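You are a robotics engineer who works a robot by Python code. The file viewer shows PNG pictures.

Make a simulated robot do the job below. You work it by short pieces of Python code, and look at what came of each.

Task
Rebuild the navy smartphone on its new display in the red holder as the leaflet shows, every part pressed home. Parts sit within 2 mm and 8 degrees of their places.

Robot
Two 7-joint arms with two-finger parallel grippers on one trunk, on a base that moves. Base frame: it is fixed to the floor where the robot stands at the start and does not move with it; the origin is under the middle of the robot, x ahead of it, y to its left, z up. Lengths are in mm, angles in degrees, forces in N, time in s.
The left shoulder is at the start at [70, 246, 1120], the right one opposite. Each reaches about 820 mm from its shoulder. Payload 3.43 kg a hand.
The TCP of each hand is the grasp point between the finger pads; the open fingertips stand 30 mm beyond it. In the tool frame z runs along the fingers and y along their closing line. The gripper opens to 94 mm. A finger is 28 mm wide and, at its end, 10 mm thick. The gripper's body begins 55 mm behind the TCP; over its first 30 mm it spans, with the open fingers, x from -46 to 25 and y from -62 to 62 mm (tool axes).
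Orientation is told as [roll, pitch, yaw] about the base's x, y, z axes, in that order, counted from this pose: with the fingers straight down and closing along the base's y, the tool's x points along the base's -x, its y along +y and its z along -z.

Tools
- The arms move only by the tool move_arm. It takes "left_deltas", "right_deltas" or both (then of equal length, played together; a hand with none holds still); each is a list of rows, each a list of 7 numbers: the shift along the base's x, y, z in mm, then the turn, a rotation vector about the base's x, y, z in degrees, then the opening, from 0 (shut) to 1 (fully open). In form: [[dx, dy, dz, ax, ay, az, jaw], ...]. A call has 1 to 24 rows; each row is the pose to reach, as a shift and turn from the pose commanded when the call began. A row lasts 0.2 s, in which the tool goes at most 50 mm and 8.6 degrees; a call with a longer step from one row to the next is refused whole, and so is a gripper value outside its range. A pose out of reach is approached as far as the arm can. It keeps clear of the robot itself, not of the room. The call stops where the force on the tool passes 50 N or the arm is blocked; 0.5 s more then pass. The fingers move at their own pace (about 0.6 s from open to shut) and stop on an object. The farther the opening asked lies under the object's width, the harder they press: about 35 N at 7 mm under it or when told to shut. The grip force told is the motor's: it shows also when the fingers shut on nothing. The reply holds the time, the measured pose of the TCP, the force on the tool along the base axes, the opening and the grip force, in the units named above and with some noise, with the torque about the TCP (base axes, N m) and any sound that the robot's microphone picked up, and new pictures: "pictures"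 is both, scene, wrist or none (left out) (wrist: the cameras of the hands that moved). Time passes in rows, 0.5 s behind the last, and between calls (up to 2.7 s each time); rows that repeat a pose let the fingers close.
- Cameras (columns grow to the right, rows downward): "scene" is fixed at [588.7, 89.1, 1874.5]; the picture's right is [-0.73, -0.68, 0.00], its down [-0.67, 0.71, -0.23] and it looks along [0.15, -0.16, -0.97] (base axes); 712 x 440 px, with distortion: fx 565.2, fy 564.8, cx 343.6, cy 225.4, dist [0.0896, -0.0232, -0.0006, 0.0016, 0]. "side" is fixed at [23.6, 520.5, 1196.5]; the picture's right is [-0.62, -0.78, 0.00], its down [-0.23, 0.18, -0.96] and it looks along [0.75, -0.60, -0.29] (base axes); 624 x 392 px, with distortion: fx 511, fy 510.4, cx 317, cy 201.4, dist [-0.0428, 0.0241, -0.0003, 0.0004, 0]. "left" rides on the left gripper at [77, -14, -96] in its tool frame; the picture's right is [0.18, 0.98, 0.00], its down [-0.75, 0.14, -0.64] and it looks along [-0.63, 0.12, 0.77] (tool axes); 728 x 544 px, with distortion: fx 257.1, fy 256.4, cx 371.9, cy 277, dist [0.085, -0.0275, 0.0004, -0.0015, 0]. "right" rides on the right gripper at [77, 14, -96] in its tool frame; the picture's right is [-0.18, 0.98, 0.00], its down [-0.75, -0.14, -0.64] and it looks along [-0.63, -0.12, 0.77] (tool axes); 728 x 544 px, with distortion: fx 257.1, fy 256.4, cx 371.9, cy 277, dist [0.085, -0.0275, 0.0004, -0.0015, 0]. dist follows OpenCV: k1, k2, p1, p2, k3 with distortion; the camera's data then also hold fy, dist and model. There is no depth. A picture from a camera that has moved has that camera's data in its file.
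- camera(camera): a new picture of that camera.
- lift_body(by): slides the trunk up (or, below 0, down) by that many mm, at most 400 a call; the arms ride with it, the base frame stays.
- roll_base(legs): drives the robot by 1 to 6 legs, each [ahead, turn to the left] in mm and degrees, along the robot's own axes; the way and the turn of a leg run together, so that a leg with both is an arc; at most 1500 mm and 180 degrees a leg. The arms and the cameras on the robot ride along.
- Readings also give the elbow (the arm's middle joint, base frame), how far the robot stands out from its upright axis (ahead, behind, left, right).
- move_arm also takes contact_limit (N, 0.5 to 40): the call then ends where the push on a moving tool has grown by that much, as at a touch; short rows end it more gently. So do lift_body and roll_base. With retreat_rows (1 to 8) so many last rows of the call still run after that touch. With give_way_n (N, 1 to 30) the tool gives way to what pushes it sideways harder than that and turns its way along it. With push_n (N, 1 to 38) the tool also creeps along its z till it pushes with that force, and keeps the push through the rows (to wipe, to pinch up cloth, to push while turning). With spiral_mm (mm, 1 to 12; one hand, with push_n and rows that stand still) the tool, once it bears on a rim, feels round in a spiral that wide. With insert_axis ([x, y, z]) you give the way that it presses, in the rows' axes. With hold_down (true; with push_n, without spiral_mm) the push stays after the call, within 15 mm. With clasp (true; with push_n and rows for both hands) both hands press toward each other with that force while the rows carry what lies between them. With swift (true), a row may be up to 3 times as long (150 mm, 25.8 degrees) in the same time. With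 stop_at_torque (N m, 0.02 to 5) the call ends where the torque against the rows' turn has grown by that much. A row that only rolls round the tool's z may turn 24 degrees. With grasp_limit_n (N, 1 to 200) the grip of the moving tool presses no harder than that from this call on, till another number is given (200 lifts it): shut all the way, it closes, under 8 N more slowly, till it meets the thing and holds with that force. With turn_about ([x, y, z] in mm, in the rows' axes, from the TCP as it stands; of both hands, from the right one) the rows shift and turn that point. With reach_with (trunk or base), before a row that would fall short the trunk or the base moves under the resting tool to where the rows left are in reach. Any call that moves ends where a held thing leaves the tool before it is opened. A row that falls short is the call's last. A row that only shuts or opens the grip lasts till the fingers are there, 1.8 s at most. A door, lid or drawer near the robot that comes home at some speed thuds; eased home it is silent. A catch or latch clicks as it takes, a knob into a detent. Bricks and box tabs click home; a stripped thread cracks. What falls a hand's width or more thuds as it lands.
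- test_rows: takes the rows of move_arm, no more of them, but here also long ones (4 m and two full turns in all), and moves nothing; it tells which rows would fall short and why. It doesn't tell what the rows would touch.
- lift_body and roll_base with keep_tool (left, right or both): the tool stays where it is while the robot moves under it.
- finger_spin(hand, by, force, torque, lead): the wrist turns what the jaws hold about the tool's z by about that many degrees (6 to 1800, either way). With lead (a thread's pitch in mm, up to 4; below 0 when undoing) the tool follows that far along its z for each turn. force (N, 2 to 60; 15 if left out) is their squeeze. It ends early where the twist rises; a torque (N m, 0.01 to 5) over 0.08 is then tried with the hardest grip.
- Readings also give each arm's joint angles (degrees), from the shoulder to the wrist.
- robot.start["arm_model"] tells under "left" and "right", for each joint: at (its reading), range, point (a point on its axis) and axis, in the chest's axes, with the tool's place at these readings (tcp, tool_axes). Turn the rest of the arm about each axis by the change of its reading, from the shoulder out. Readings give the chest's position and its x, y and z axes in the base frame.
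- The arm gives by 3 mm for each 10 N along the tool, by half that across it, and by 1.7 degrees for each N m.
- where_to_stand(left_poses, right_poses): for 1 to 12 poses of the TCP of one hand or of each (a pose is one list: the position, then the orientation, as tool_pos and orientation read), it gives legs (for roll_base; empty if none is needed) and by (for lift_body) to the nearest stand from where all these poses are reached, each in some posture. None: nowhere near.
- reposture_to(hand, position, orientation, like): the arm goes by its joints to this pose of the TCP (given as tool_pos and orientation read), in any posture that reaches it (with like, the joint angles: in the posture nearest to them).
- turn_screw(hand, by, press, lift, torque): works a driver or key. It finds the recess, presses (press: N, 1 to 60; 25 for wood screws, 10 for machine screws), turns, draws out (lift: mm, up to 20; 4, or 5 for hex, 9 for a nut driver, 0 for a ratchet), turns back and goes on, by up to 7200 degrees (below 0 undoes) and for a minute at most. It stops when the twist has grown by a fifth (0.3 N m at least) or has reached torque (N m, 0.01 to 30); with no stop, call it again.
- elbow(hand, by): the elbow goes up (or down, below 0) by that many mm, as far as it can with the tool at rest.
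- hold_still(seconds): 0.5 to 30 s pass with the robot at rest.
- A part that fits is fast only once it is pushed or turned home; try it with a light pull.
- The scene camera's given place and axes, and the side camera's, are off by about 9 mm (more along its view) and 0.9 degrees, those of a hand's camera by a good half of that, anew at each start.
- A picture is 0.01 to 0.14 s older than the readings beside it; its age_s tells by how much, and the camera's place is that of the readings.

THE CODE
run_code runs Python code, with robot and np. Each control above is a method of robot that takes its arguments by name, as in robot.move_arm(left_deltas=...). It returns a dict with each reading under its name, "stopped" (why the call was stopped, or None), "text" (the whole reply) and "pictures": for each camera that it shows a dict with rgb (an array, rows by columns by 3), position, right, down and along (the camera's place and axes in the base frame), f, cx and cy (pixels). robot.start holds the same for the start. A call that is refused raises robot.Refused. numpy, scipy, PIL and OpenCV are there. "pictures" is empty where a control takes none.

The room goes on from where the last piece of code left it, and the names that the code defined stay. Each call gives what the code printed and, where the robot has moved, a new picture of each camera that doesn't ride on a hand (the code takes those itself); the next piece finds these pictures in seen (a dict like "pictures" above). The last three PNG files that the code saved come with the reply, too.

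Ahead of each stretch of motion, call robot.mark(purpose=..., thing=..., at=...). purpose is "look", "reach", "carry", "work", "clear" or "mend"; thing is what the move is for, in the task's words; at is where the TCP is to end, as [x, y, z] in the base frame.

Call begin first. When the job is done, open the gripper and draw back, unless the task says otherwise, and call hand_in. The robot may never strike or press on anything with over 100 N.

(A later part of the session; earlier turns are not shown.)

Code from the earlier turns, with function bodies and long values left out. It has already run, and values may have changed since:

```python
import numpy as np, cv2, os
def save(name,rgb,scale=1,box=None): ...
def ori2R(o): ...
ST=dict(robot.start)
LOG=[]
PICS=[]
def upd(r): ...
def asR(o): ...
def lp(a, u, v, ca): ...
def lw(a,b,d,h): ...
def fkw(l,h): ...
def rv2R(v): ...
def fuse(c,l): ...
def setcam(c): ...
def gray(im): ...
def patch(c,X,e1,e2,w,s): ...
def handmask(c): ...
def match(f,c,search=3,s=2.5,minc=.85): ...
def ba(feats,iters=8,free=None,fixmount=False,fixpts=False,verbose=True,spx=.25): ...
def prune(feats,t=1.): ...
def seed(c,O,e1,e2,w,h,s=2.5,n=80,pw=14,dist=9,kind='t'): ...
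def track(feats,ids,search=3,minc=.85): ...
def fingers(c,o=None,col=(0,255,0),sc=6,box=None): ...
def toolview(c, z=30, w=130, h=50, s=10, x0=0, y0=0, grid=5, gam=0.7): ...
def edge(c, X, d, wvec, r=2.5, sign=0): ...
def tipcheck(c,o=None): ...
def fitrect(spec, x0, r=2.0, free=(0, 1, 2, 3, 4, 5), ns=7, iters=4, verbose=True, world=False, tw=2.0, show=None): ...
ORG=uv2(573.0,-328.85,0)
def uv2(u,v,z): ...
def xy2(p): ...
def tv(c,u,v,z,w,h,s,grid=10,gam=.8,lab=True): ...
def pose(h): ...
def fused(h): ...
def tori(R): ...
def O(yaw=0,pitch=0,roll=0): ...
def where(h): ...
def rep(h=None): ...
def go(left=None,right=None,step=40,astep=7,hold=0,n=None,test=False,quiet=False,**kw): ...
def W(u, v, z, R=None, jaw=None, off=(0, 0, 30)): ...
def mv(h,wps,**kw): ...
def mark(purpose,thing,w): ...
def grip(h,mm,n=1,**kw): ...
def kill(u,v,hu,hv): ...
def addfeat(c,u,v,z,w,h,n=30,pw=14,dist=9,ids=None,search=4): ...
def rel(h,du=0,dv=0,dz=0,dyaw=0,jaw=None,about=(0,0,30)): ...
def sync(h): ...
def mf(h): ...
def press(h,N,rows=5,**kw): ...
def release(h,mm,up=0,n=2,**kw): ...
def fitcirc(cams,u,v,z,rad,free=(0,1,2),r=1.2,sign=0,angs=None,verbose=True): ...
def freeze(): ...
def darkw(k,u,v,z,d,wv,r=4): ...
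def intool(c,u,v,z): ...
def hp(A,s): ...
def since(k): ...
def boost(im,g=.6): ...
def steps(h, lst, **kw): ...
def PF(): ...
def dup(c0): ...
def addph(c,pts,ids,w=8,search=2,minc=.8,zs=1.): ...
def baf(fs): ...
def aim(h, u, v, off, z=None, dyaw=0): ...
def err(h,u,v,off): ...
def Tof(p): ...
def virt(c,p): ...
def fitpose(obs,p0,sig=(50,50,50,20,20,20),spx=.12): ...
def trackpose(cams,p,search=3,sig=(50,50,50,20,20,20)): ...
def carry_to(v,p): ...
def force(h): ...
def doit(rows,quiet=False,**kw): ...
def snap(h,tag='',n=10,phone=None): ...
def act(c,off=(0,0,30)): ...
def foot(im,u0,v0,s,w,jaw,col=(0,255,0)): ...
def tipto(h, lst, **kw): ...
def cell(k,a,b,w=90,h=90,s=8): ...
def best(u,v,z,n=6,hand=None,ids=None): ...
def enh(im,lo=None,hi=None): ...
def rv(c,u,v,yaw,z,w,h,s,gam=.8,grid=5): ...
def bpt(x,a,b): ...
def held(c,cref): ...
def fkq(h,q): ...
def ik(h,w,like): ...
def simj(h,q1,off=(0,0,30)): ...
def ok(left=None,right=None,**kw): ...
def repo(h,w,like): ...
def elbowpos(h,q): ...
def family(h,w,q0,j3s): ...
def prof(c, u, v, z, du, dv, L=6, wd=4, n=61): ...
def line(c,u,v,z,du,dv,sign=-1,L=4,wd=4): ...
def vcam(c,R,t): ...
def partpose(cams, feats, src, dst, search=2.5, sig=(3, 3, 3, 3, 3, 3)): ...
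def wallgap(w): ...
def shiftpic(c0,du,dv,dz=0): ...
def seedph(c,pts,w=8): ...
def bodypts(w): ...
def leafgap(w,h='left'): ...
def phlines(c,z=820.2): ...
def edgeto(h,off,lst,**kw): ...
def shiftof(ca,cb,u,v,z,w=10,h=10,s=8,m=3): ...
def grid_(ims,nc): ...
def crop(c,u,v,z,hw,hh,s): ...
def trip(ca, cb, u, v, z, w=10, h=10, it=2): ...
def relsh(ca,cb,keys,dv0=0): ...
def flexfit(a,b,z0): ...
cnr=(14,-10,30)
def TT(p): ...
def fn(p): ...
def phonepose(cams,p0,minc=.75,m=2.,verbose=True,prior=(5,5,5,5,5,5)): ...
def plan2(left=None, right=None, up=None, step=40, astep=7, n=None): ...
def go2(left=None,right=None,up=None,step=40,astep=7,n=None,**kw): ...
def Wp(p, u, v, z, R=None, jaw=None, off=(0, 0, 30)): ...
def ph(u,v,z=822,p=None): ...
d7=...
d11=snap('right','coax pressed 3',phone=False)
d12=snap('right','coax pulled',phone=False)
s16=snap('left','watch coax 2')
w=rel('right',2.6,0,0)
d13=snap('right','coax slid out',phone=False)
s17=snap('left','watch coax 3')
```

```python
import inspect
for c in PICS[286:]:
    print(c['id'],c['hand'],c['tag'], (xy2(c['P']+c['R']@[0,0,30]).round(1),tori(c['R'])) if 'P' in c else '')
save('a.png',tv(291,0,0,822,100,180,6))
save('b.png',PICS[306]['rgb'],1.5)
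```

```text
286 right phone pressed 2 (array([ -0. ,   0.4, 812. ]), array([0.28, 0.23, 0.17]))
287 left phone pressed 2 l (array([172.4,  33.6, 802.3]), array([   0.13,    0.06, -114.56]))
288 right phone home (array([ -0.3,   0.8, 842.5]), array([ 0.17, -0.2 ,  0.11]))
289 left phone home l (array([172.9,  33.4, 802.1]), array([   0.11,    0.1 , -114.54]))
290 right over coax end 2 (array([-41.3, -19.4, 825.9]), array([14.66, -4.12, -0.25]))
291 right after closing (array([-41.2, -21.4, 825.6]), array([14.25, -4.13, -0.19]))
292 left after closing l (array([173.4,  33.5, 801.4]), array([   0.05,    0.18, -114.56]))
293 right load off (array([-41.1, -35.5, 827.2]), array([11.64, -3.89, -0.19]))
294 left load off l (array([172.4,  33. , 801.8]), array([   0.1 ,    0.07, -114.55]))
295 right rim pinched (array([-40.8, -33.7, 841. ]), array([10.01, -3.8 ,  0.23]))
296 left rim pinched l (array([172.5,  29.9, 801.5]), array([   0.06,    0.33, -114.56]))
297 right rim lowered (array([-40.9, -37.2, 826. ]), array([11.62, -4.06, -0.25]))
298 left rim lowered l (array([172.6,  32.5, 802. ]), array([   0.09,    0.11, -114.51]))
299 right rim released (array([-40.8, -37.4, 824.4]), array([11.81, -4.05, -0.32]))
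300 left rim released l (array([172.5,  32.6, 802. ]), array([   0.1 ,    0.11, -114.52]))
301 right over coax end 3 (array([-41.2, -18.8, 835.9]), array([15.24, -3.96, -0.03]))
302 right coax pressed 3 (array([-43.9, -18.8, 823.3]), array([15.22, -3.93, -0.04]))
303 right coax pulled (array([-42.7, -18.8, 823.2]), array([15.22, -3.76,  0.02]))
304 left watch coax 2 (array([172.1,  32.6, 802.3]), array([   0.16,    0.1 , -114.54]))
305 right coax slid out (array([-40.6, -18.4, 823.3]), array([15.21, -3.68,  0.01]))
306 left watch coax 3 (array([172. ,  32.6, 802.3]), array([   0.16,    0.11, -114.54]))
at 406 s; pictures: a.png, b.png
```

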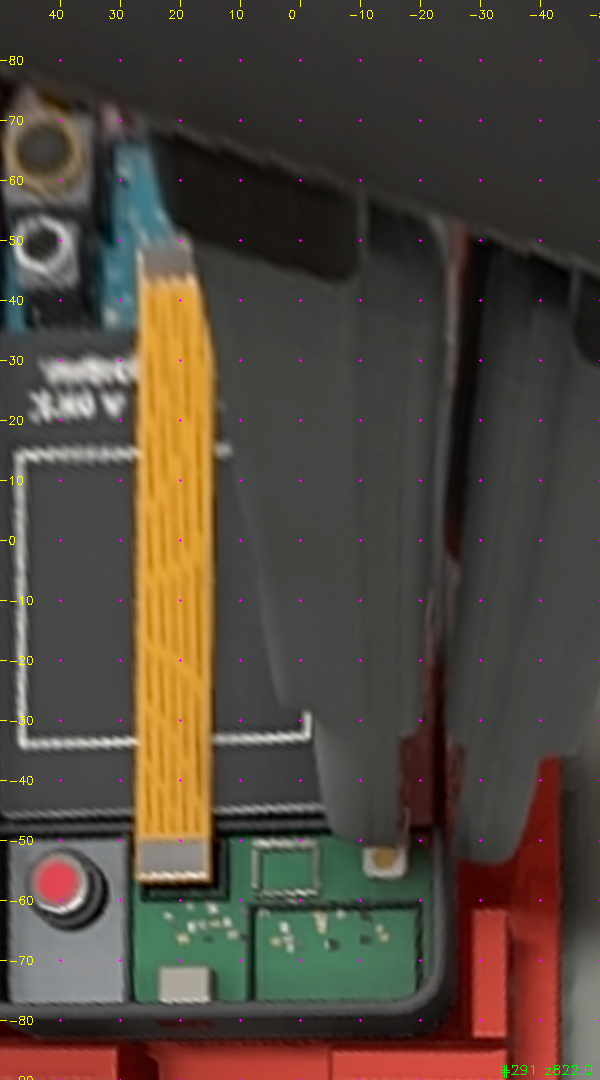

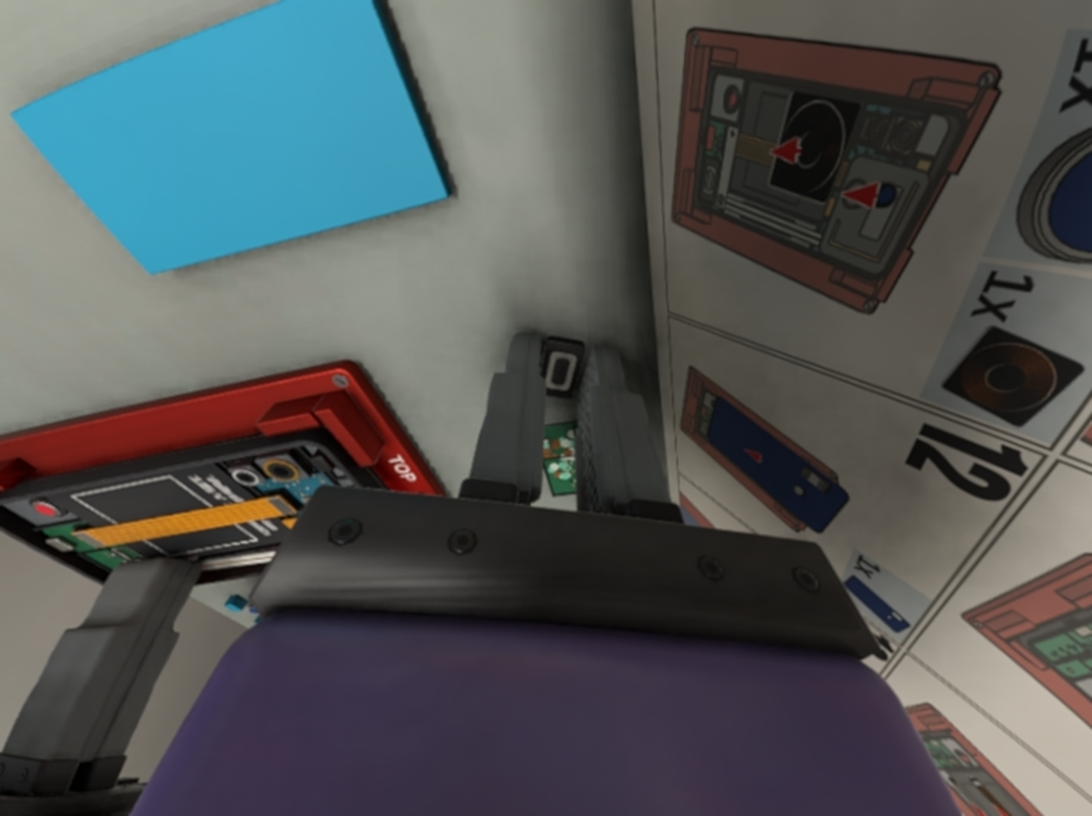

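```python
ims=[tv(k,-58,-22,821.5,36,36,12,grid=5) for k in (301,302,303,305)]
save('a.png',grid_(ims,2))
save('b.png',np.vstack([tv(249,0,0,821,100,180,6)]))
save('c.png',tv(258,0,0,821,100,180,6))
print(PICS[249]['tag'],PICS[258]['tag'])
for c in PICS[245:286]:
    print(c['id'],c['hand'],c['tag'], (xy2(c['P']+c['R']@[0,0,30]).round(1),tori(c['R'])) if 'P' in c else '')
```

```text
flex touch over front camera 2
245 left flex low 2 (array([ -8. ,   5.2, 822.5]), array([ 0.09,  0.19, -0.33]))
246 right flex low 2 r (array([ -15.4, -150.1,  874.8]), array([0.13, 0.06, 0.02]))
247 left flex proud 2 (array([ -8.1,   5.3, 826.1]), array([-0.3 ,  0.01, -0.21]))
248 right flex proud 2 r (array([ -15.5, -150.2,  874.7]), array([0.14, 0.05, 0.02]))
249 left flex touch (array([ -7.7,   4.3, 823.2]), array([-0.26,  0.01, -0.23]))
250 right flex touch r (array([ -15.5, -150.1,  874.7]), array([0.13, 0.05, 0.02]))
251 left over front camera (array([ 63. ,  12.4, 835.7]), array([ 0.01, 14.81,  0.09]))
252 right over front camera r (array([ -15.5, -149.9,  875.1]), array([0.14, 0.03, 0.02]))
253 left front camera pressed 4 (array([ 63.4,   7.7, 827.3]), array([ 0.18, 14.71,  0.09]))
254 right front camera pressed 4 r (array([ -15.9, -149.6,  875. ]), array([0.08, 0.02, 0.03]))
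255 left front camera pressed 5 (array([ 62.2,   9.5, 827.3]), array([ 0.07, 14.78, -0.01]))
256 left beside front camera (array([ 62.7,  16.7, 829.3]), array([ 0.16, 14.86, -0.  ]))
257 right beside front camera r (array([ -15.6, -150. ,  875. ]), array([0.12, 0.02, 0.02]))
258 left over front camera 2 (array([ 62.5,  12.1, 836.4]), array([ 0.19, 14.86, -0.02]))
259 right over front camera 2 r (array([ -15.6, -149.9,  875.3]), array([0.08, 0.05, 0.05]))
260 left around front camera 2 (array([ 61.3,  13.6, 827.2]), array([-0.14, 18.85, -0.08]))
261 left front camera pinched (array([ 62.6,  13.3, 826.7]), array([-0.13, 18.89, -0.08]))
262 left front camera over pocket 2 (array([ 63.3,  15.7, 826.6]), array([-0.14, 18.87, -0.09]))
263 left front camera low 2 (array([ 63.5,  15.7, 825.9]), array([-0.12, 18.87, -0.09]))
264 left front camera in 2 (array([ 63.3,  14.9, 837.2]), array([-0.11, 18.88, -0.08]))
265 left over speaker (array([172. ,  32.9, 825. ]), array([   0.09,    0.14, -114.51]))
266 right top end check (array([ -15.7, -149.7,  875.5]), array([0.09, 0.04, 0.05]))
267 right over coax end (array([-43. , -19.2, 829.5]), array([15.03, -4.16, -0.02]))
268 right coax end touched (array([-43.9, -18.9, 824.1]), array([15.05, -4.22, -0.07]))
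269 left watch coax (array([171.9,  32.7, 824.9]), array([   0.06,    0.16, -114.56]))
270 right coax end touched (array([-44.1, -19. , 823.4]), array([15.13, -4.21, -0.06]))
271 left watch coax (array([172. ,  33. , 824.8]), array([   0.07,    0.16, -114.54]))
272 right over seal (array([-27.3, -85.1, 824.1]), array([-0.03, -8.  ,  0.01]))
273 left around speaker (array([172.3,  34. , 802.7]), array([   0.19,    0.08, -114.52]))
274 right phone askew (array([-26.8, -84.4, 835.2]), array([-0.2 , -7.91, -0.01]))
275 left phone askew l (array([172.9,  33.4, 802.1]), array([   0.1 ,    0.09, -114.54]))
276 right over askew phone (array([-12. , -41. , 843.3]), array([ 2.29,  2.81, 34.78]))
277 left askew phone l (array([172.7,  33.3, 802.2]), array([   0.09,    0.11, -114.54]))
278 right around askew phone (array([-13.3, -41.6, 817.3]), array([ 2.37,  2.34, 35.6 ]))
279 right phone gripped 2 (array([-12.8, -41.8, 817.2]), array([ 1.9 ,  2.44, 35.14]))
280 right phone lifted (array([-12.3, -41.7, 831.3]), array([ 1.84,  2.46, 35.14]))
281 left phone lifted l (array([172.8,  33.3, 802. ]), array([   0.09,    0.1 , -114.55]))
282 right phone over nest 2 (array([ -0.5,   0.2, 826. ]), array([0.38, 0.05, 0.13]))
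283 left phone over nest 2 l (array([172.8,  33.3, 802.1]), array([   0.08,    0.09, -114.56]))
284 right phone down 2 (array([  0.2,  -0.1, 813.5]), array([0.37, 0.09, 0.18]))
285 left phone down 2 l (array([172.8,  33.4, 802. ]), array([   0.08,    0.07, -114.55]))
at 406 s; pictures: a.png, b.png, c.png
```

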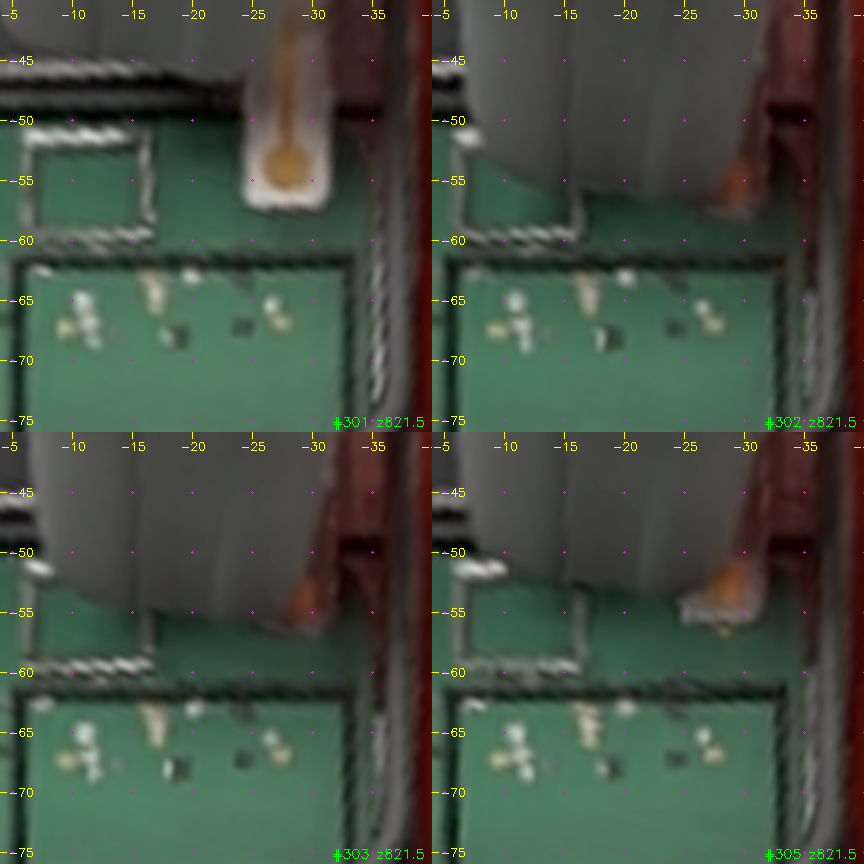

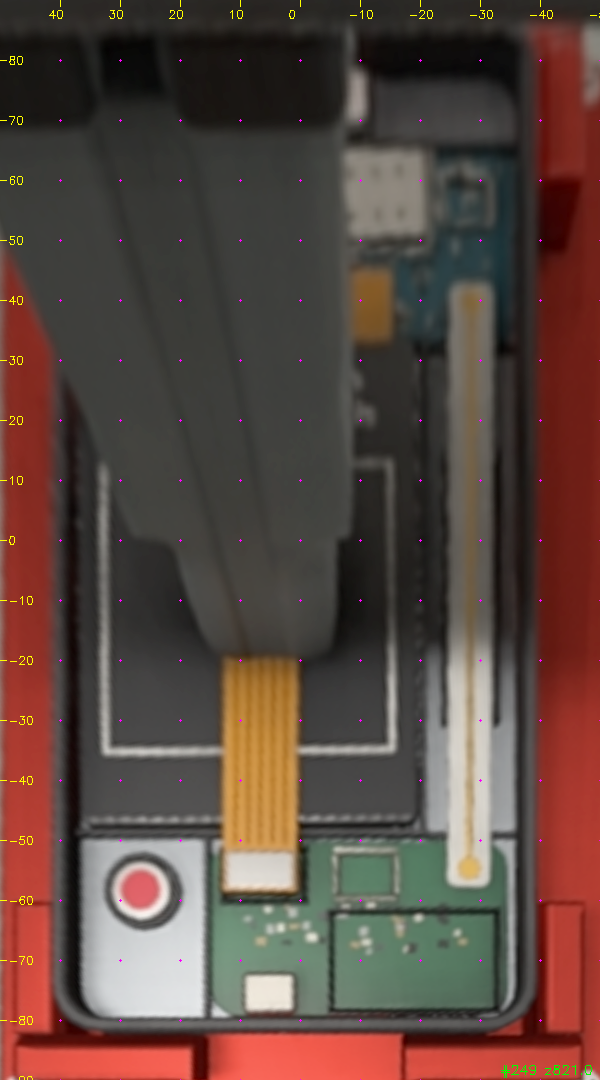

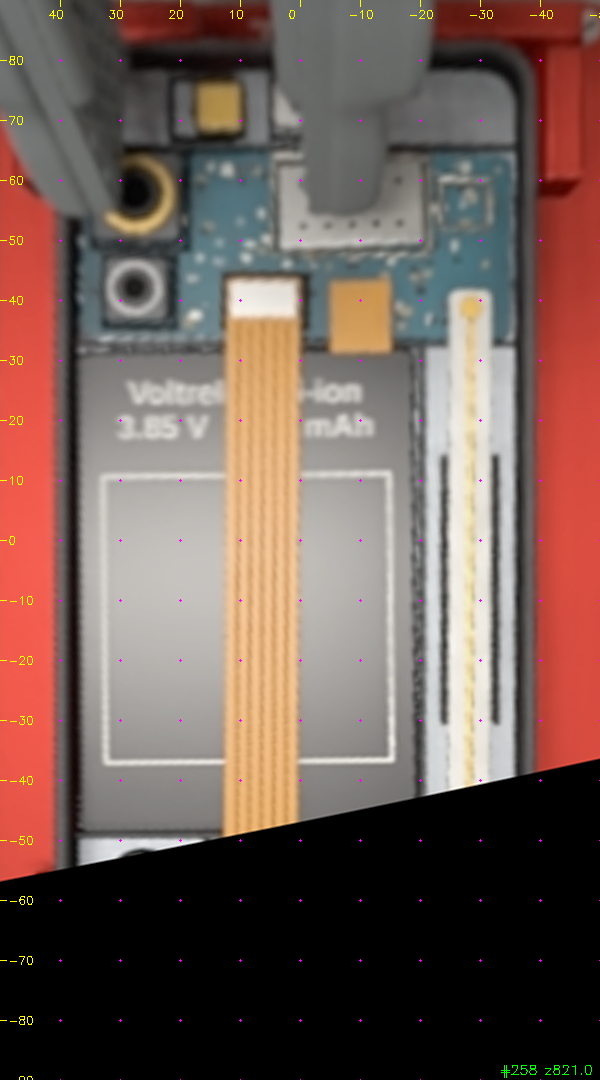

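```python
print(type(LOG[-1]), list(LOG[-1].keys()) if isinstance(LOG[-1],dict) else LOG[-1])
known=('time_s','left_','right_','trunk travel','robot x','stands out','chest ')
for i,r in enumerate(LOG):
    ex=[l for l in r['text'].split('\n') if not l.startswith(known)]
    if any('sound' in l.lower() or 'heard' in l.lower() for l in ex):
        print(i,r['time_s'],ex)
```

```text
<class 'dict'> ['stopped', 'text', 'time_s', 'left_tool_pos', 'left_orientation', 'left_contact_force', 'left_mean force', 'left_ft_torque', 'left_opening', 'left_grip_force', 'left_joint angles', 'left_elbow', 'right_tool_pos', 'right_orientation', 'right_contact_force', 'right_mean force', 'right_ft_torque', 'right_opening', 'right_grip_force', 'right_joint angles', 'right_elbow', "right joints allow a turn about the tool's z of", 'trunk travel left (down, up)', 'robot x, y, heading', 'stands out', 'chest position', 'chest axes']
20 36.5 ["left joints allow a turn about the tool's z of: [320.0, -60.0]", 'heard: snap']
115 202.9 ["left joints allow a turn about the tool's z of: [210.0, -160.0]", 'heard: snap']
127 225.9 ["left joints allow a turn about the tool's z of: [210.0, -150.0]", 'heard: snap']
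134 240.4 ["left joints allow a turn about the tool's z of: [210.0, -150.0]", 'heard: snap']
143 255.0 ["left joints allow a turn about the tool's z of: [220.0, -120.0]", 'heard: snap']
152 270.5 ["right joints allow a turn about the tool's z of: [130.0, -250.0]", 'heard: snap']
162 284.5 ["right joints allow a turn about the tool's z of: [220.0, -230.0]", 'heard: snap']
173 304.6 ["left joints allow a turn about the tool's z of: [310.0, -50.0]", 'heard: snap, pop']
177 308.9 ["left joints allow a turn about the tool's z of: [310.0, -50.0]", 'heard: pop']
183 318.0 ["left joints allow a turn about the tool's z of: [290.0, -80.0]", 'heard: pop']
184 319.6 ["left joints allow a turn about the tool's z of: [300.0, -90.0]", 'heard: snap']
197 338.8 ["left joints allow a turn about the tool's z of: [310.0, -50.0]", 'heard: snap']
212 363.5 ["right joints allow a turn about the tool's z of: [250.0, -230.0]", 'heard: snap']
213 366.3 ["left joints allow a turn about the tool's z of: [160.0, -220.0]", "right joints allow a turn about the tool's z of: [100.0, -320.0]", 'heard: pop']
at 406 s; pictures: none, as the robot has not moved
```

```python
def show(i,h):
    r=LOG[i]; R=ori2R(r[h+'_orientation']); P=np.array(r[h+'_tool_pos'])
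    ex=[l for l in r['text'].split('\n') if 'heard' in l]
    print(i,r['time_s'],'tip',xy2(P+R@[0,0,30]).round(1),'cnr',xy2(P+R@cnr).round(1),tori(R),'F',xy2(np.array(r[h+'_contact_force'])+ORG).round(1),'mean',xy2(np.array(r[h+'_mean force'])+ORG).round(2) if h+'_mean force' in r else None,'T',xy2(np.array(r[h+'_ft_torque'])+ORG).round(2),r[h+'_opening'],r['stopped'],ex)
for i in list(range(156,165))+list(range(207,215))+list(range(228,len(LOG))): show(i,'right')
print()
for i in range(170,200): show(i,'left')
```

```text
5 -37.2 832.2] [-7.9   0.3  -0.36] F [-0.3 -0.1  0.5] mean None T [ 0.02 -0.03  0.06] 6.1 None []
158 280.5 tip [ -6.8 -28.6 825.2] cnr [-20.7 -38.6 826.7] [-7.9   0.4   0.24] F [-0.4  0.7  0.6] mean None T [-0.02  0.02  0.01] 6.1 None []
159 280.9 tip [ -7.2 -28.8 825.2] cnr [-21.2 -38.8 826.6] [-7.9   0.3   0.24] F [ 1.1 -0.1  2. ] mean None T [-0.02 -0.03  0.  ] 6.1 None []
160 281.7 tip [ -8.7 -28.1 825.3] cnr [-22.6 -38.1 826.7] [-7.9   0.3   0.24] F [0.2 0.3 1.5] mean [0.32 0.53 0.35] T [-0.05 -0.03 -0.02] 8.4 None []
161 283.3 tip [ -9.1 -18.6 827.3] cnr [-23.1 -28.2 825.1] [12.8  -0.2  -0.36] F [-0.2 -0.4  0.6] mean None T [ 0.01  0.01 -0.02] 0.0 None []
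162 284.5 tip [ -8.8 -19.7 821.9] cnr [-22.8 -29.4 819.7] [12.6  -0.2  -0.16] F [0.1 0.1 3.9] mean [ 0.61 -0.72  4.15] T [-0.04  0.03 -0.02] 0.0 None ['heard: snap']
163 286.6 tip [ -14.  -149.9  875.9] cnr [ -28.  -159.9  875.9] [0.1  0.   0.04] F [-0.2  0.2  0.6] mean None T [ 0.   -0.03  0.  ] 23.6 None []
164 288.1 tip [ -14.2 -149.7  876.1] cnr [ -28.2 -159.7  876.1] [0.1  0.   0.04] F [ 0.1 -0.7 -0.6] mean None T [-0.02 -0.    0.  ] 23.6 None []
207 352.3 tip [ -14.7 -149.8  874. ] cnr [ -28.7 -159.8  874. ] [0.1  0.   0.04] F [-0.1 -0.1 -0.2] mean [-0.12 -0.02  0.4 ] T [-0.01  0.01 -0.01] 23.6 None []
208 354.3 tip [ -14.5 -150.   873.8] cnr [ -28.5 -160.   873.8] [0.2  0.   0.04] F [0.2 0.3 0.6] mean None T [ 0.03  0.01 -0.01] 23.6 None []
209 358.7 tip [ -14.6 -149.8  874. ] cnr [ -28.6 -159.8  874. ] [0.1  0.   0.04] F [ 0.6 -0.2  0.1] mean None T [-0.02 -0.02  0.02] 23.6 None []
210 360.7 tip [-42.4 -19.2 829.3] cnr [-56.1 -28.8 825.7] [15.   -4.2  -0.06] F [-0.2  0.2 -0.3] mean None T [-0.03 -0.01  0.01] 0.0 None []
211 362.2 tip [-44.2 -18.7 823.9] cnr [-58.  -28.3 820.3] [15.   -4.2  -0.06] F [0.2 0.7 1.2] mean [-0.2  -0.05 -0.17] T [0.   0.   0.01] 0.0 None []
212 363.5 tip [-44.6 -19.1 823.8] cnr [-58.4 -28.8 820.2] [15.1  -4.2  -0.06] F [0.9 1.  3. ] mean [0.88 0.97 2.69] T [ 0.    0.01 -0.01] 0.0 None ['heard: snap']
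213 366.3 tip [-27.3 -85.6 823.7] cnr [-41.1 -95.6 821.7] [-0.   -8.    0.04] F [-0.2 -2.3 14.1] mean None T [0.19 0.12 0.07] 16.9 None ['heard: pop']
214 370.1 tip [-26.5 -84.5 835.4] cnr [-40.4 -94.5 833.5] [-0.2  -7.9  -0.06] F [-0.2 -0.7 -0.4] mean None T [-0.   -0.01  0.  ] 17.4 None []
228 399.3 tip [-40.7 -36.9 825.7] cnr [-54.5 -46.7 822.7] [11.8  -4.1  -0.16] F [-0.3  0.2  0.2] mean [-0.11 -0.23  0.14] T [0.03 0.01 0.02] 12.1 None []
229 400.3 tip [-41.6 -36.9 836. ] cnr [-55.4 -46.7 833. ] [11.8  -4.1  -0.16] F [-0.4  0.2  0. ] mean None T [-0.02 -0.    0.  ] 12.1 None []
230 401.4 tip [-41.6 -19.1 835.1] cnr [-55.4 -28.7 831.5] [15.2  -3.9   0.04] F [-0.2 -0.  -1.1] mean None T [-0.01  0.01 -0.03] 0.0 None []
231 403.3 tip [-44.4 -19.8 823.8] cnr [-58.2 -29.5 820.2] [15.2  -3.9   0.04] F [0.2 0.  3.5] mean [-0.08 -0.11  2.83] T [ 0.03  0.01 -0.02] 0.0 None []
232 404.4 tip [-42.9 -19.7 823.4] cnr [-56.7 -29.4 819.9] [15.2  -3.8   0.04] F [-2.8  0.4  3.1] mean [-2.08 -0.19  3.3 ] T [0.02 0.13 0.01] 0.0 None []
233 405.7 tip [-40.9 -19.1 823.5] cnr [-54.7 -28.8 820. ] [15.2  -3.7   0.04] F [-3.2 -0.5  2.7] mean [-3.8  -0.38  3.45] T [-0.01  0.12 -0.01] 0.0 None []

170 301.2 tip [-23.1   5.  822.3] cnr [-37.1  -5.  822.4] [-0.1   0.3  -0.06] F [1.7 1.  1.3] mean None T [-0.   -0.01 -0.02] 11.7 stopped in row 6 (left hand): the force on the tool changed by as much as was asked; the commanded pose now lies on the row's line, as far along as the tool got []
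171 301.8 tip [-22.8   6.2 821.5] cnr [-36.9  -3.8 821.6] [-0.1   0.3  -0.06] F [1.  1.1 0.5] mean None T [0.03 0.03 0.01] 11.7 None []
172 302.5 tip [-22.6   6.1 821.4] cnr [-36.6  -3.9 821.4] [ 0.1  -0.1   0.04] F [-0.9 -0.4 -0.1] mean [0.26 0.1  0.07] T [-0.03 -0.01  0.  ] 15.7 None []
173 304.6 tip [ -9.2   3.5 823.5] cnr [-23.2  -6.5 823.5] [ 0.   -0.2  -0.06] F [-1.  -0.3  8.1] mean [-0.13  0.59  7.84] T [0.03 0.05 0.01] 0.1 None ['heard: snap, pop']
174 305.5 tip [ -8.8   3.8 827.8] cnr [-22.8  -6.2 827.8] [ 0.   -0.2  -0.06] F [-1.5  0.4  0.7] mean None T [-0.01 -0.01  0.03] 0.1 None []
175 306.0 tip [ -7.9   4.4 825.2] cnr [-21.9  -5.6 825.1] [ 0.1  -0.2  -0.06] F [ 0.4 -0.4 -0.6] mean None T [0.05 0.03 0.  ] 0.1 None []
176 307.8 tip [ -7.8   5.  822. ] cnr [-21.8  -5.  821.9] [ 0.1  -0.2  -0.06] F [-0.4  0.7  4. ] mean [-0.12  0.71  4.09] T [ 0.02  0.03 -0.02] 0.1 None []
177 308.9 tip [ -9.4   3.4 822.5] cnr [-23.4  -6.6 822.5] [ 0.1  -0.1  -0.06] F [-0.7  2.2  3.3] mean [-0.71  2.08  3.36] T [ 0.06  0.01 -0.04] 0.1 None ['heard: pop']
178 310.0 tip [ -8.7   3.2 826.6] cnr [-22.7  -6.7 826.6] [ 0.   -0.2  -0.06] F [ 0.4 -0.7  0.6] mean None T [ 0.02 -0.03  0.02] 0.1 None []
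179 311.4 tip [ 42.6 -10.6 825.4] cnr [ 28.7 -20.6 827.3] [ 0.3   8.1  -0.16] F [ 0.1 -0.1  0.4] mean None T [-0.02 -0.   -0.01] 0.1 None []
180 312.9 tip [ 41.7 -10.5 823.1] cnr [ 27.8 -20.4 825. ] [ 0.    7.8  -0.16] F [0.  2.  9.8] mean [0.15 1.24 8.9 ] T [ 0.08 -0.1   0.01] 0.1 None []
181 314.2 tip [ 41.6 -10.5 822.9] cnr [ 27.7 -20.4 824.9] [-0.4   7.9  -0.16] F [ 0.4  1.  17. ] mean [-0.01  1.15 16.93] T [ 0.04 -0.12 -0.01] 0.1 None []
182 315.7 tip [ 42.   -9.  822.9] cnr [ 28.2 -19.  825. ] [-0.3   8.2  -0.16] F [ 1.2 -2.   4.8] mean [ 0.17 -1.84  4.24] T [-0.07 -0.05 -0.02] 0.1 None []
183 318.0 tip [ 42.  -10.2 822.3] cnr [ 28.1 -20.2 824.2] [-0.4   7.7  -0.06] F [-0.4  2.  21.3] mean [ 0.14  1.54 20.88] T [ 0.08 -0.21  0.  ] 0.1 None ['heard: pop']
184 319.6 tip [ 41.7  -8.6 843.7] cnr [ 27.8 -18.6 845.6] [0.2  8.1  0.04] F [-0.4  0.1  1.2] mean None T [ 0.03 -0.02 -0.01] 15.9 None ['heard: snap']
185 320.8 tip [ 43.4  -3.7 826. ] cnr [ 29.5 -13.7 828. ] [-0.2   8.1   0.04] F [-0.1  0.  -0.9] mean None T [-0.03 -0.    0.01] 0.0 None []
186 322.4 tip [ 43.6  -4.2 824. ] cnr [ 29.7 -14.2 826. ] [-0.2   8.    0.04] F [-0.1  1.1  1.2] mean None T [ 0.01  0.02 -0.03] 0.0 stopped in row 5 (left hand): the force on the tool changed by as much as was asked; the commanded pose now lies on the row's line, as far along as the tool got []
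187 323.7 tip [ 42.8  -6.4 823.4] cnr [ 28.9 -16.4 825.4] [-0.2   8.    0.04] F [0.7 0.6 2.1] mean [-0.37  1.55  2.96] T [ 0.01 -0.03  0.04] 0.0 None []
188 325.4 tip [ 42.9  -6.4 823. ] cnr [ 29.  -16.4 824.9] [-0.3   7.6  -0.06] F [-0.3  2.  14.7] mean [-0.65  1.96 14.25] T [ 0.05 -0.12  0.  ] 0.0 None []
189 326.5 tip [ 42.9  -6.4 822.7] cnr [ 29.1 -16.4 824.6] [-0.4   7.7  -0.06] F [ 0.1  0.7 18.1] mean [ 0.3   0.92 18.67] T [ 0.04 -0.14  0.05] 0.0 None []
190 328.2 tip [ 43.4  -4.4 824.7] cnr [ 29.6 -14.4 826.7] [-0.4   8.   -0.06] F [ 0.1 -0.3  2.2] mean [-0.24 -0.98  3.02] T [-0.06 -0.05 -0.01] 0.0 None []
191 330.0 tip [ -8.2   5.6 830.5] cnr [-20.1  -6.8 830.5] [ 0.    0.2  10.64] F [ 0.5  0.7 -0.5] mean None T [ 0.03  0.01 -0.02] 18.1 None []
192 331.6 tip [ -8.1   5.5 822. ] cnr [-19.9  -7.  822. ] [ 0.    0.1  11.04] F [-0.6  1.4  1. ] mean None T [0.02 0.02 0.  ] 15.5 None []
193 332.4 tip [ -7.2   6.9 823.2] cnr [-19.   -5.6 823.2] [ 0.    0.1  11.04] F [ 0.5 -0.9  0.2] mean None T [ 0.02 -0.02 -0.02] 11.4 None []
194 333.9 tip [ -7.3   5.6 824. ] cnr [-21.4  -4.3 824. ] [ 0.1   0.2  -0.56] F [0.7 0.5 0.2] mean None T [-0.02 -0.03  0.01] 11.4 None []
195 334.6 tip [ -8.    5.8 822.9] cnr [-22.1  -4.1 822.9] [ 0.1   0.2  -0.26] F [-0.1  0.6  0.1] mean None T [ 0.05 -0.01 -0.01] 11.4 None []
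196 337.3 tip [ -7.8   5.  825.7] cnr [-21.8  -5.  825.8] [-0.3   0.   -0.06] F [ 0.3  0.3 -0.6] mean None T [-0.03 -0.02  0.01] 0.0 None []
197 338.8 tip [ -7.9   3.7 822.9] cnr [-22.   -6.3 822.9] [-0.2   0.   -0.26] F [ 0.2 -0.4 -0.6] mean [-0.73  0.76  1.04] T [-0.03 -0.01 -0.04] 0.0 None ['heard: snap']
198 340.9 tip [ 64.4  12.  834.8] cnr [ 50.9   2.  838.4] [ 0.   14.8   0.04] F [ 0.4  0.3 -0.7] mean None T [-0.01  0.01  0.05] 24.2 None []
199 342.2 tip [ 62.7   8.5 828.3] cnr [ 49.2  -1.5 831.9] [ 0.2  14.9   0.04] F [-0.2  0.1  0.1] mean None T [ 0.02  0.02 -0.01] 0.4 None []
at 406 s; pictures: none, as the robot has not moved
```

```python
ca,cb=PICS[304],PICS[306]
print(ca['position']-cb['position'])
cb2=held(cb,ca)
for nm,q in dict(gold=(57.7,26,825.8),silver=(42.5,25.7,825.5),flexfar=(41,5.5,823.6),flexnear=(-55,5.5,823.6),motor=(-58,26,822),batt=(20,20,823.1),usb=(-75,5,822.7),top=(100,0,812),coaxmid=(10,-28,821.5)).items():
    print(nm,shiftof(ca,cb2,*q,12,12))
save('a.png',np.hstack([tv(ca,0,0,822,100,190,5),tv(cb2,0,0,822,100,190,5)]))
```

```text
[ 0.01  0.06 -0.05]
gold [0.13, 0.07, 1.0]
silver [0.12, 0.07, 0.99]
flexfar [0.16, 0.0, 1.0]
flexnear [0.02, 0.04, 0.99]
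motor [0.13, -0.0, 0.99]
batt [0.11, 0.06, 1.0]
usb [0.12, 0.08, 1.0]
top [0.08, 0.14, 1.0]
coaxmid [-0.18, -0.09, 1.0]
at 406 s; pictures: a.png
```

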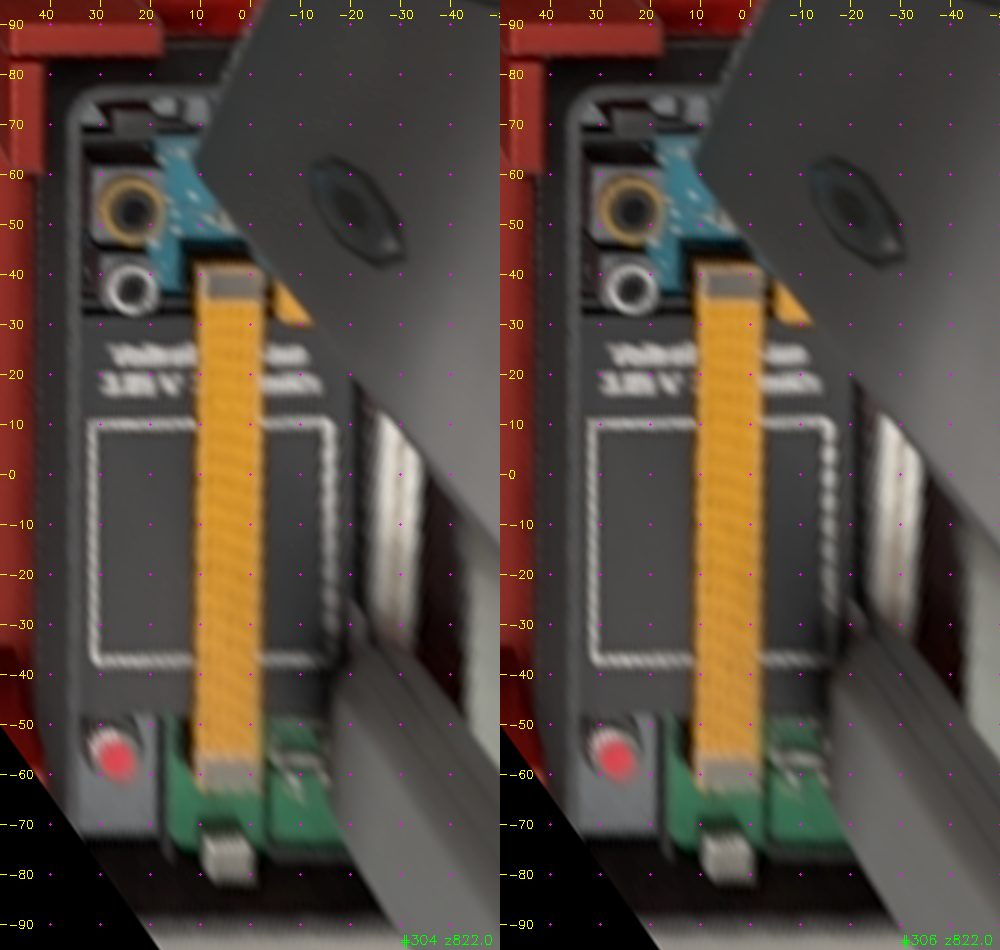

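```python
ca,cb=PICS[300],held(PICS[304],PICS[300])
for nm,q in dict(gold=(57.7,26,825.8),flexfar=(41,5.5,823.6),flexnear=(-55,5.5,823.6),batt=(20,20,823.1),usb=(-75,5,822.7)).items(): print(nm,shiftof(ca,cb,*q,12,12))
def heard(): return [l for l in ST['text'].split('\n') if 'heard' in l]
w=rel('right',-2.6,0,0); mark('mend','coax cable',w)
got=False
for du in (-1.3,-.5,-.5,-.4):
    steps('right',[(du/2,0,0,0),(du,0,0,0),(du,0,0,0),(du,0,0,0)],quiet=True); print(du,where('right'),mf('right'),heard())
    if heard(): got=True; break
c=snap('right','coax slid back')
save('a.png',grid_([tv(k,-58,-22,821.5,36,36,12,grid=5) for k in (301,305,c['id'])],2))
```

```text
gold [0.79, 0.15, 0.99]
flexfar [0.77, 0.1, 0.99]
flexnear [1.02, 0.29, 0.98]
batt [0.88, 0.17, 1.0]
usb [1.25, 0.26, 0.99]
-1.3 tip [-40.21 -18.76 822.56] ori [15.09 -3.98 -0.  ] [-0.96  1.49  3.72] []
-0.5 tip [-40.67 -18.73 822.57] ori [15.09 -3.98 -0.  ] [-1.09 -0.21  2.79] []
-0.5 tip [-41.16 -18.7  822.58] ori [15.09 -3.98 -0.  ] [0.23 0.12 3.26] []
-0.4 tip [-41.51 -18.69 822.58] ori [15.09 -3.98 -0.  ] [0.14 0.43 3.11] []
pic 307 right coax slid back table feat 3 med 0.07 d [-0.19  0.05 -0.27] [ 0.06  0.02 -0.05] vs est [0.24 0.18 0.76]
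   tip [-41.29 -18.43 823.35] ori [15.24 -3.96  0.  ]
   cmd tip [-41.47 -18.67 822.53] ori [15.09 -3.98 -0.  ] g 0.08
at 409 s; pictures: scene, side, a.png
```

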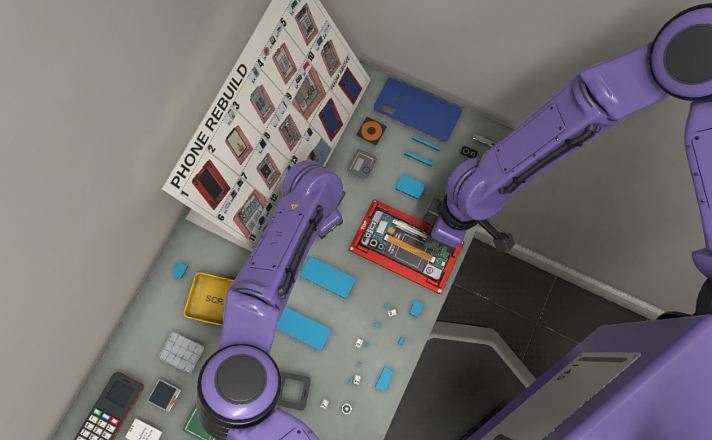

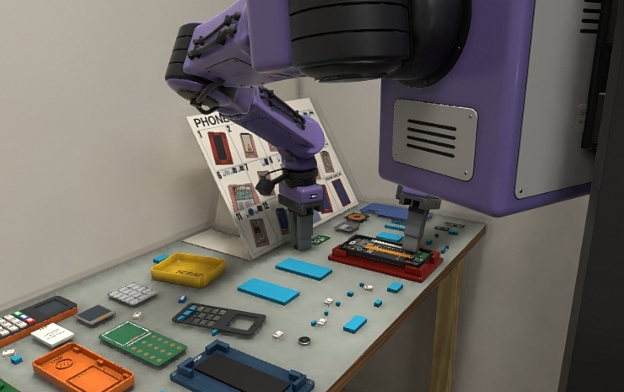

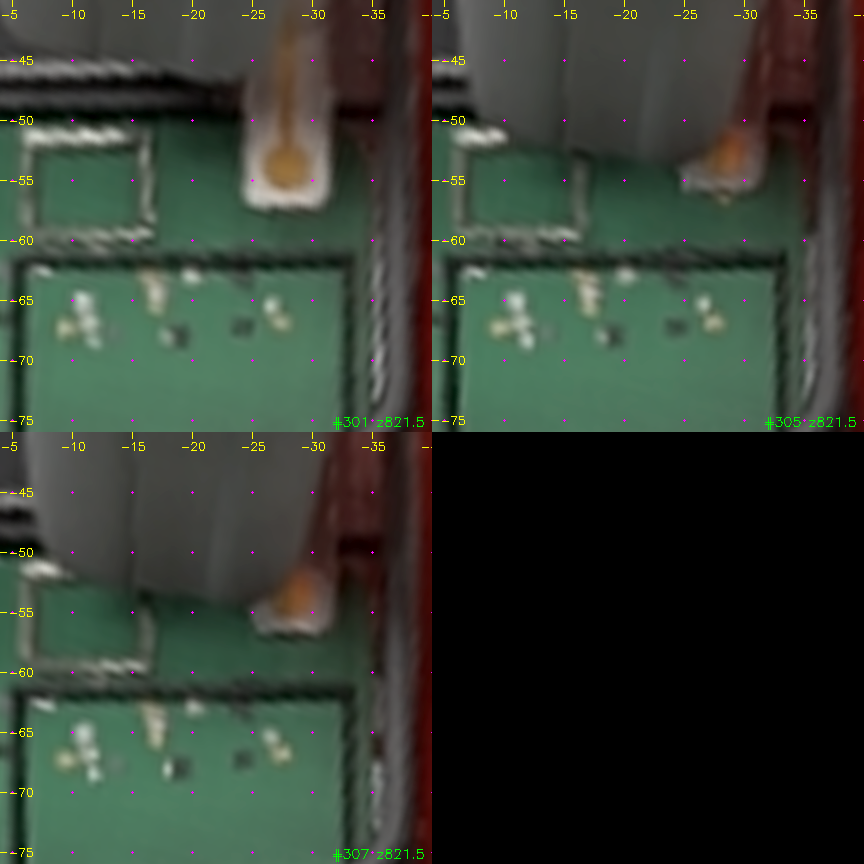

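```python
def coaxoff(c,ref=301):
    a=shiftof(PICS[ref],c,-66,-20,820.3,24,10); b=shiftof(PICS[ref],c,-57,-28,821.5,10,4)
    return 'board',a,'coax',b,'rel',np.round(np.array(b[:2])-a[:2],2)
for k in (303,305,307): print(k,coaxoff(PICS[k]))
w=rel('right',-2,0,0); mark('mend','coax cable',w)
for du in (-.7,-.6,-.6):
    steps('right',[(du/2,0,0,0),(du,0,0,0),(du,0,0,0),(du,0,0,0)],quiet=True); print(du,where('right'),mf('right'),heard())
    if heard(): got=True; break
c=snap('right','coax slid back 2'); print(coaxoff(c))
save('a.png',grid_([tv(k,-58,-22,821.5,36,36,12,grid=5) for k in (301,305,307,c['id'])],2))
```

```text
303 ('board', [0.02, -0.08, 0.96], 'coax', [2.75, -0.71, 0.46], 'rel', array([ 2.73, -0.63]))
305 ('board', [0.08, -0.07, 0.97], 'coax', [1.25, -0.21, 0.85], 'rel', array([ 1.17, -0.14]))
307 ('board', [0.07, -0.02, 0.97], 'coax', [0.5, -0.51, 0.87], 'rel', array([ 0.43, -0.49]))
-0.7 tip [-42.12 -18.65 822.54] ori [15.09 -3.98 -0.  ] [0.75 0.75 3.69] []
-0.6 tip [-42.69 -18.62 822.53] ori [15.09 -3.98 -0.  ] [0.8  1.01 2.93] []
-0.6 tip [-43.3  -18.62 822.5 ] ori [15.09 -3.98 -0.  ] [ 0.64 -0.32  2.9 ] []
pic 308 right coax slid back 2 table feat 3 med 0.03 d [ 0.26 -0.21 -0.01] [ 0.01 -0.   -0.03] vs est [ 0.56 -0.17  0.78]
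   tip [-42.71 -18.72 823.3 ] ori [15.23 -4.02 -0.04]
   cmd tip [-43.27 -18.61 822.48] ori [15.09 -3.98 -0.  ] g 0.08
('board', [0.02, -0.18, 0.96], 'coax', [-0.95, -0.75, 0.88], 'rel', array([-0.97, -0.57]))
at 412 s; pictures: scene, side, a.png
```

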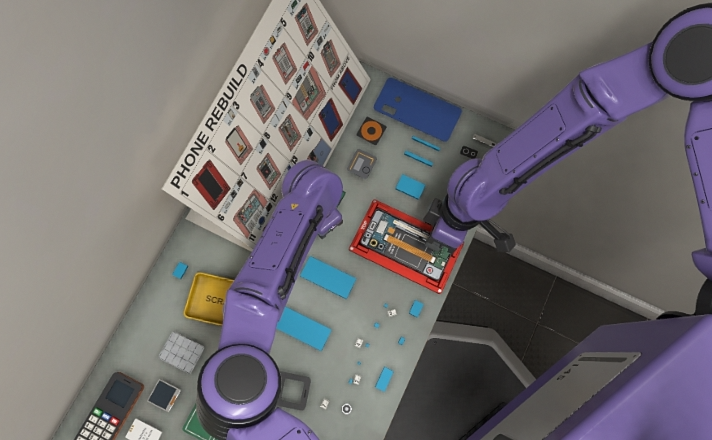

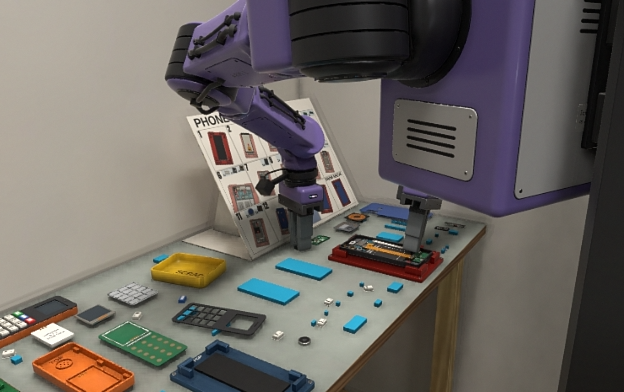

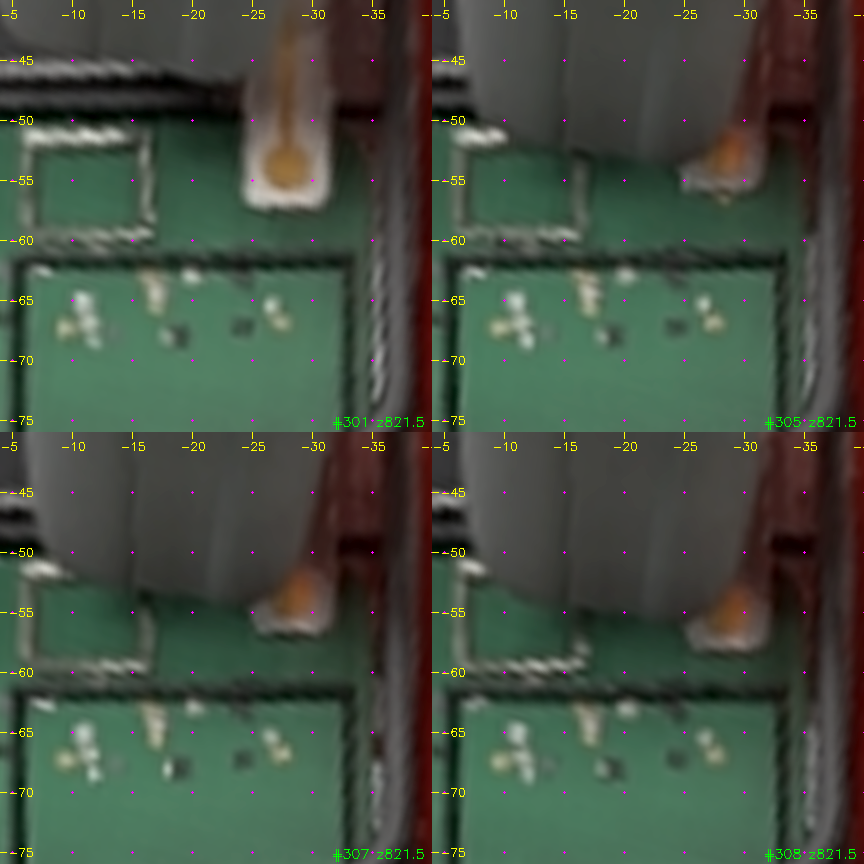

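```python
for k in (265,269,271,273,289,300,304,306): print(k,xy2(PICS[k]['position']).round(1))
ims=[]
for k in (265,269,271): ims.append(tv(k,0,-20,821.5,40,130,8,grid=10))
for k in (300,304,306): ims.append(tv(k,0,-20,821.5,40,130,8,grid=10))
save('a.png',np.hstack(ims))
for a,b in((265,269),(269,271)):
    print(a,b,[shiftof(PICS[a],held(PICS[b],PICS[a]),*q,12,12) for q in((20,10,823.1),(10,-28,821.5),(-10,-28,821.5),(-25,-28,821.5),(-35,-12,823.1))])
ims=[tv(k,-56,-22,821.5,36,36,12,grid=5) for k in (267,268,270,302)]
save('b.png',grid_(ims,2))
```

```text
265 [190.8 115.1 956.4]
269 [190.8 114.8 956.4]
271 [190.8 115.2 956.3]
273 [190.9 116.4 934. ]
289 [191.6 115.7 933.5]
300 [191.3 114.9 933.4]
304 [190.7 115.  933.6]
306 [190.7 114.9 933.7]
265 269 [[0.05, 0.01, 1.0], [0.0, -0.01, 1.0], [3.0, -0.03, 0.98], [3.0, -0.08, 0.96], [0.13, 3.0, 0.71]]
269 271 [[0.06, -0.22, 1.0], [0.03, -0.03, 1.0], [0.1, -0.01, 1.0], [0.42, -0.04, 1.0], [0.1, -0.03, 0.99]]
at 412 s; pictures: a.png, b.png
```

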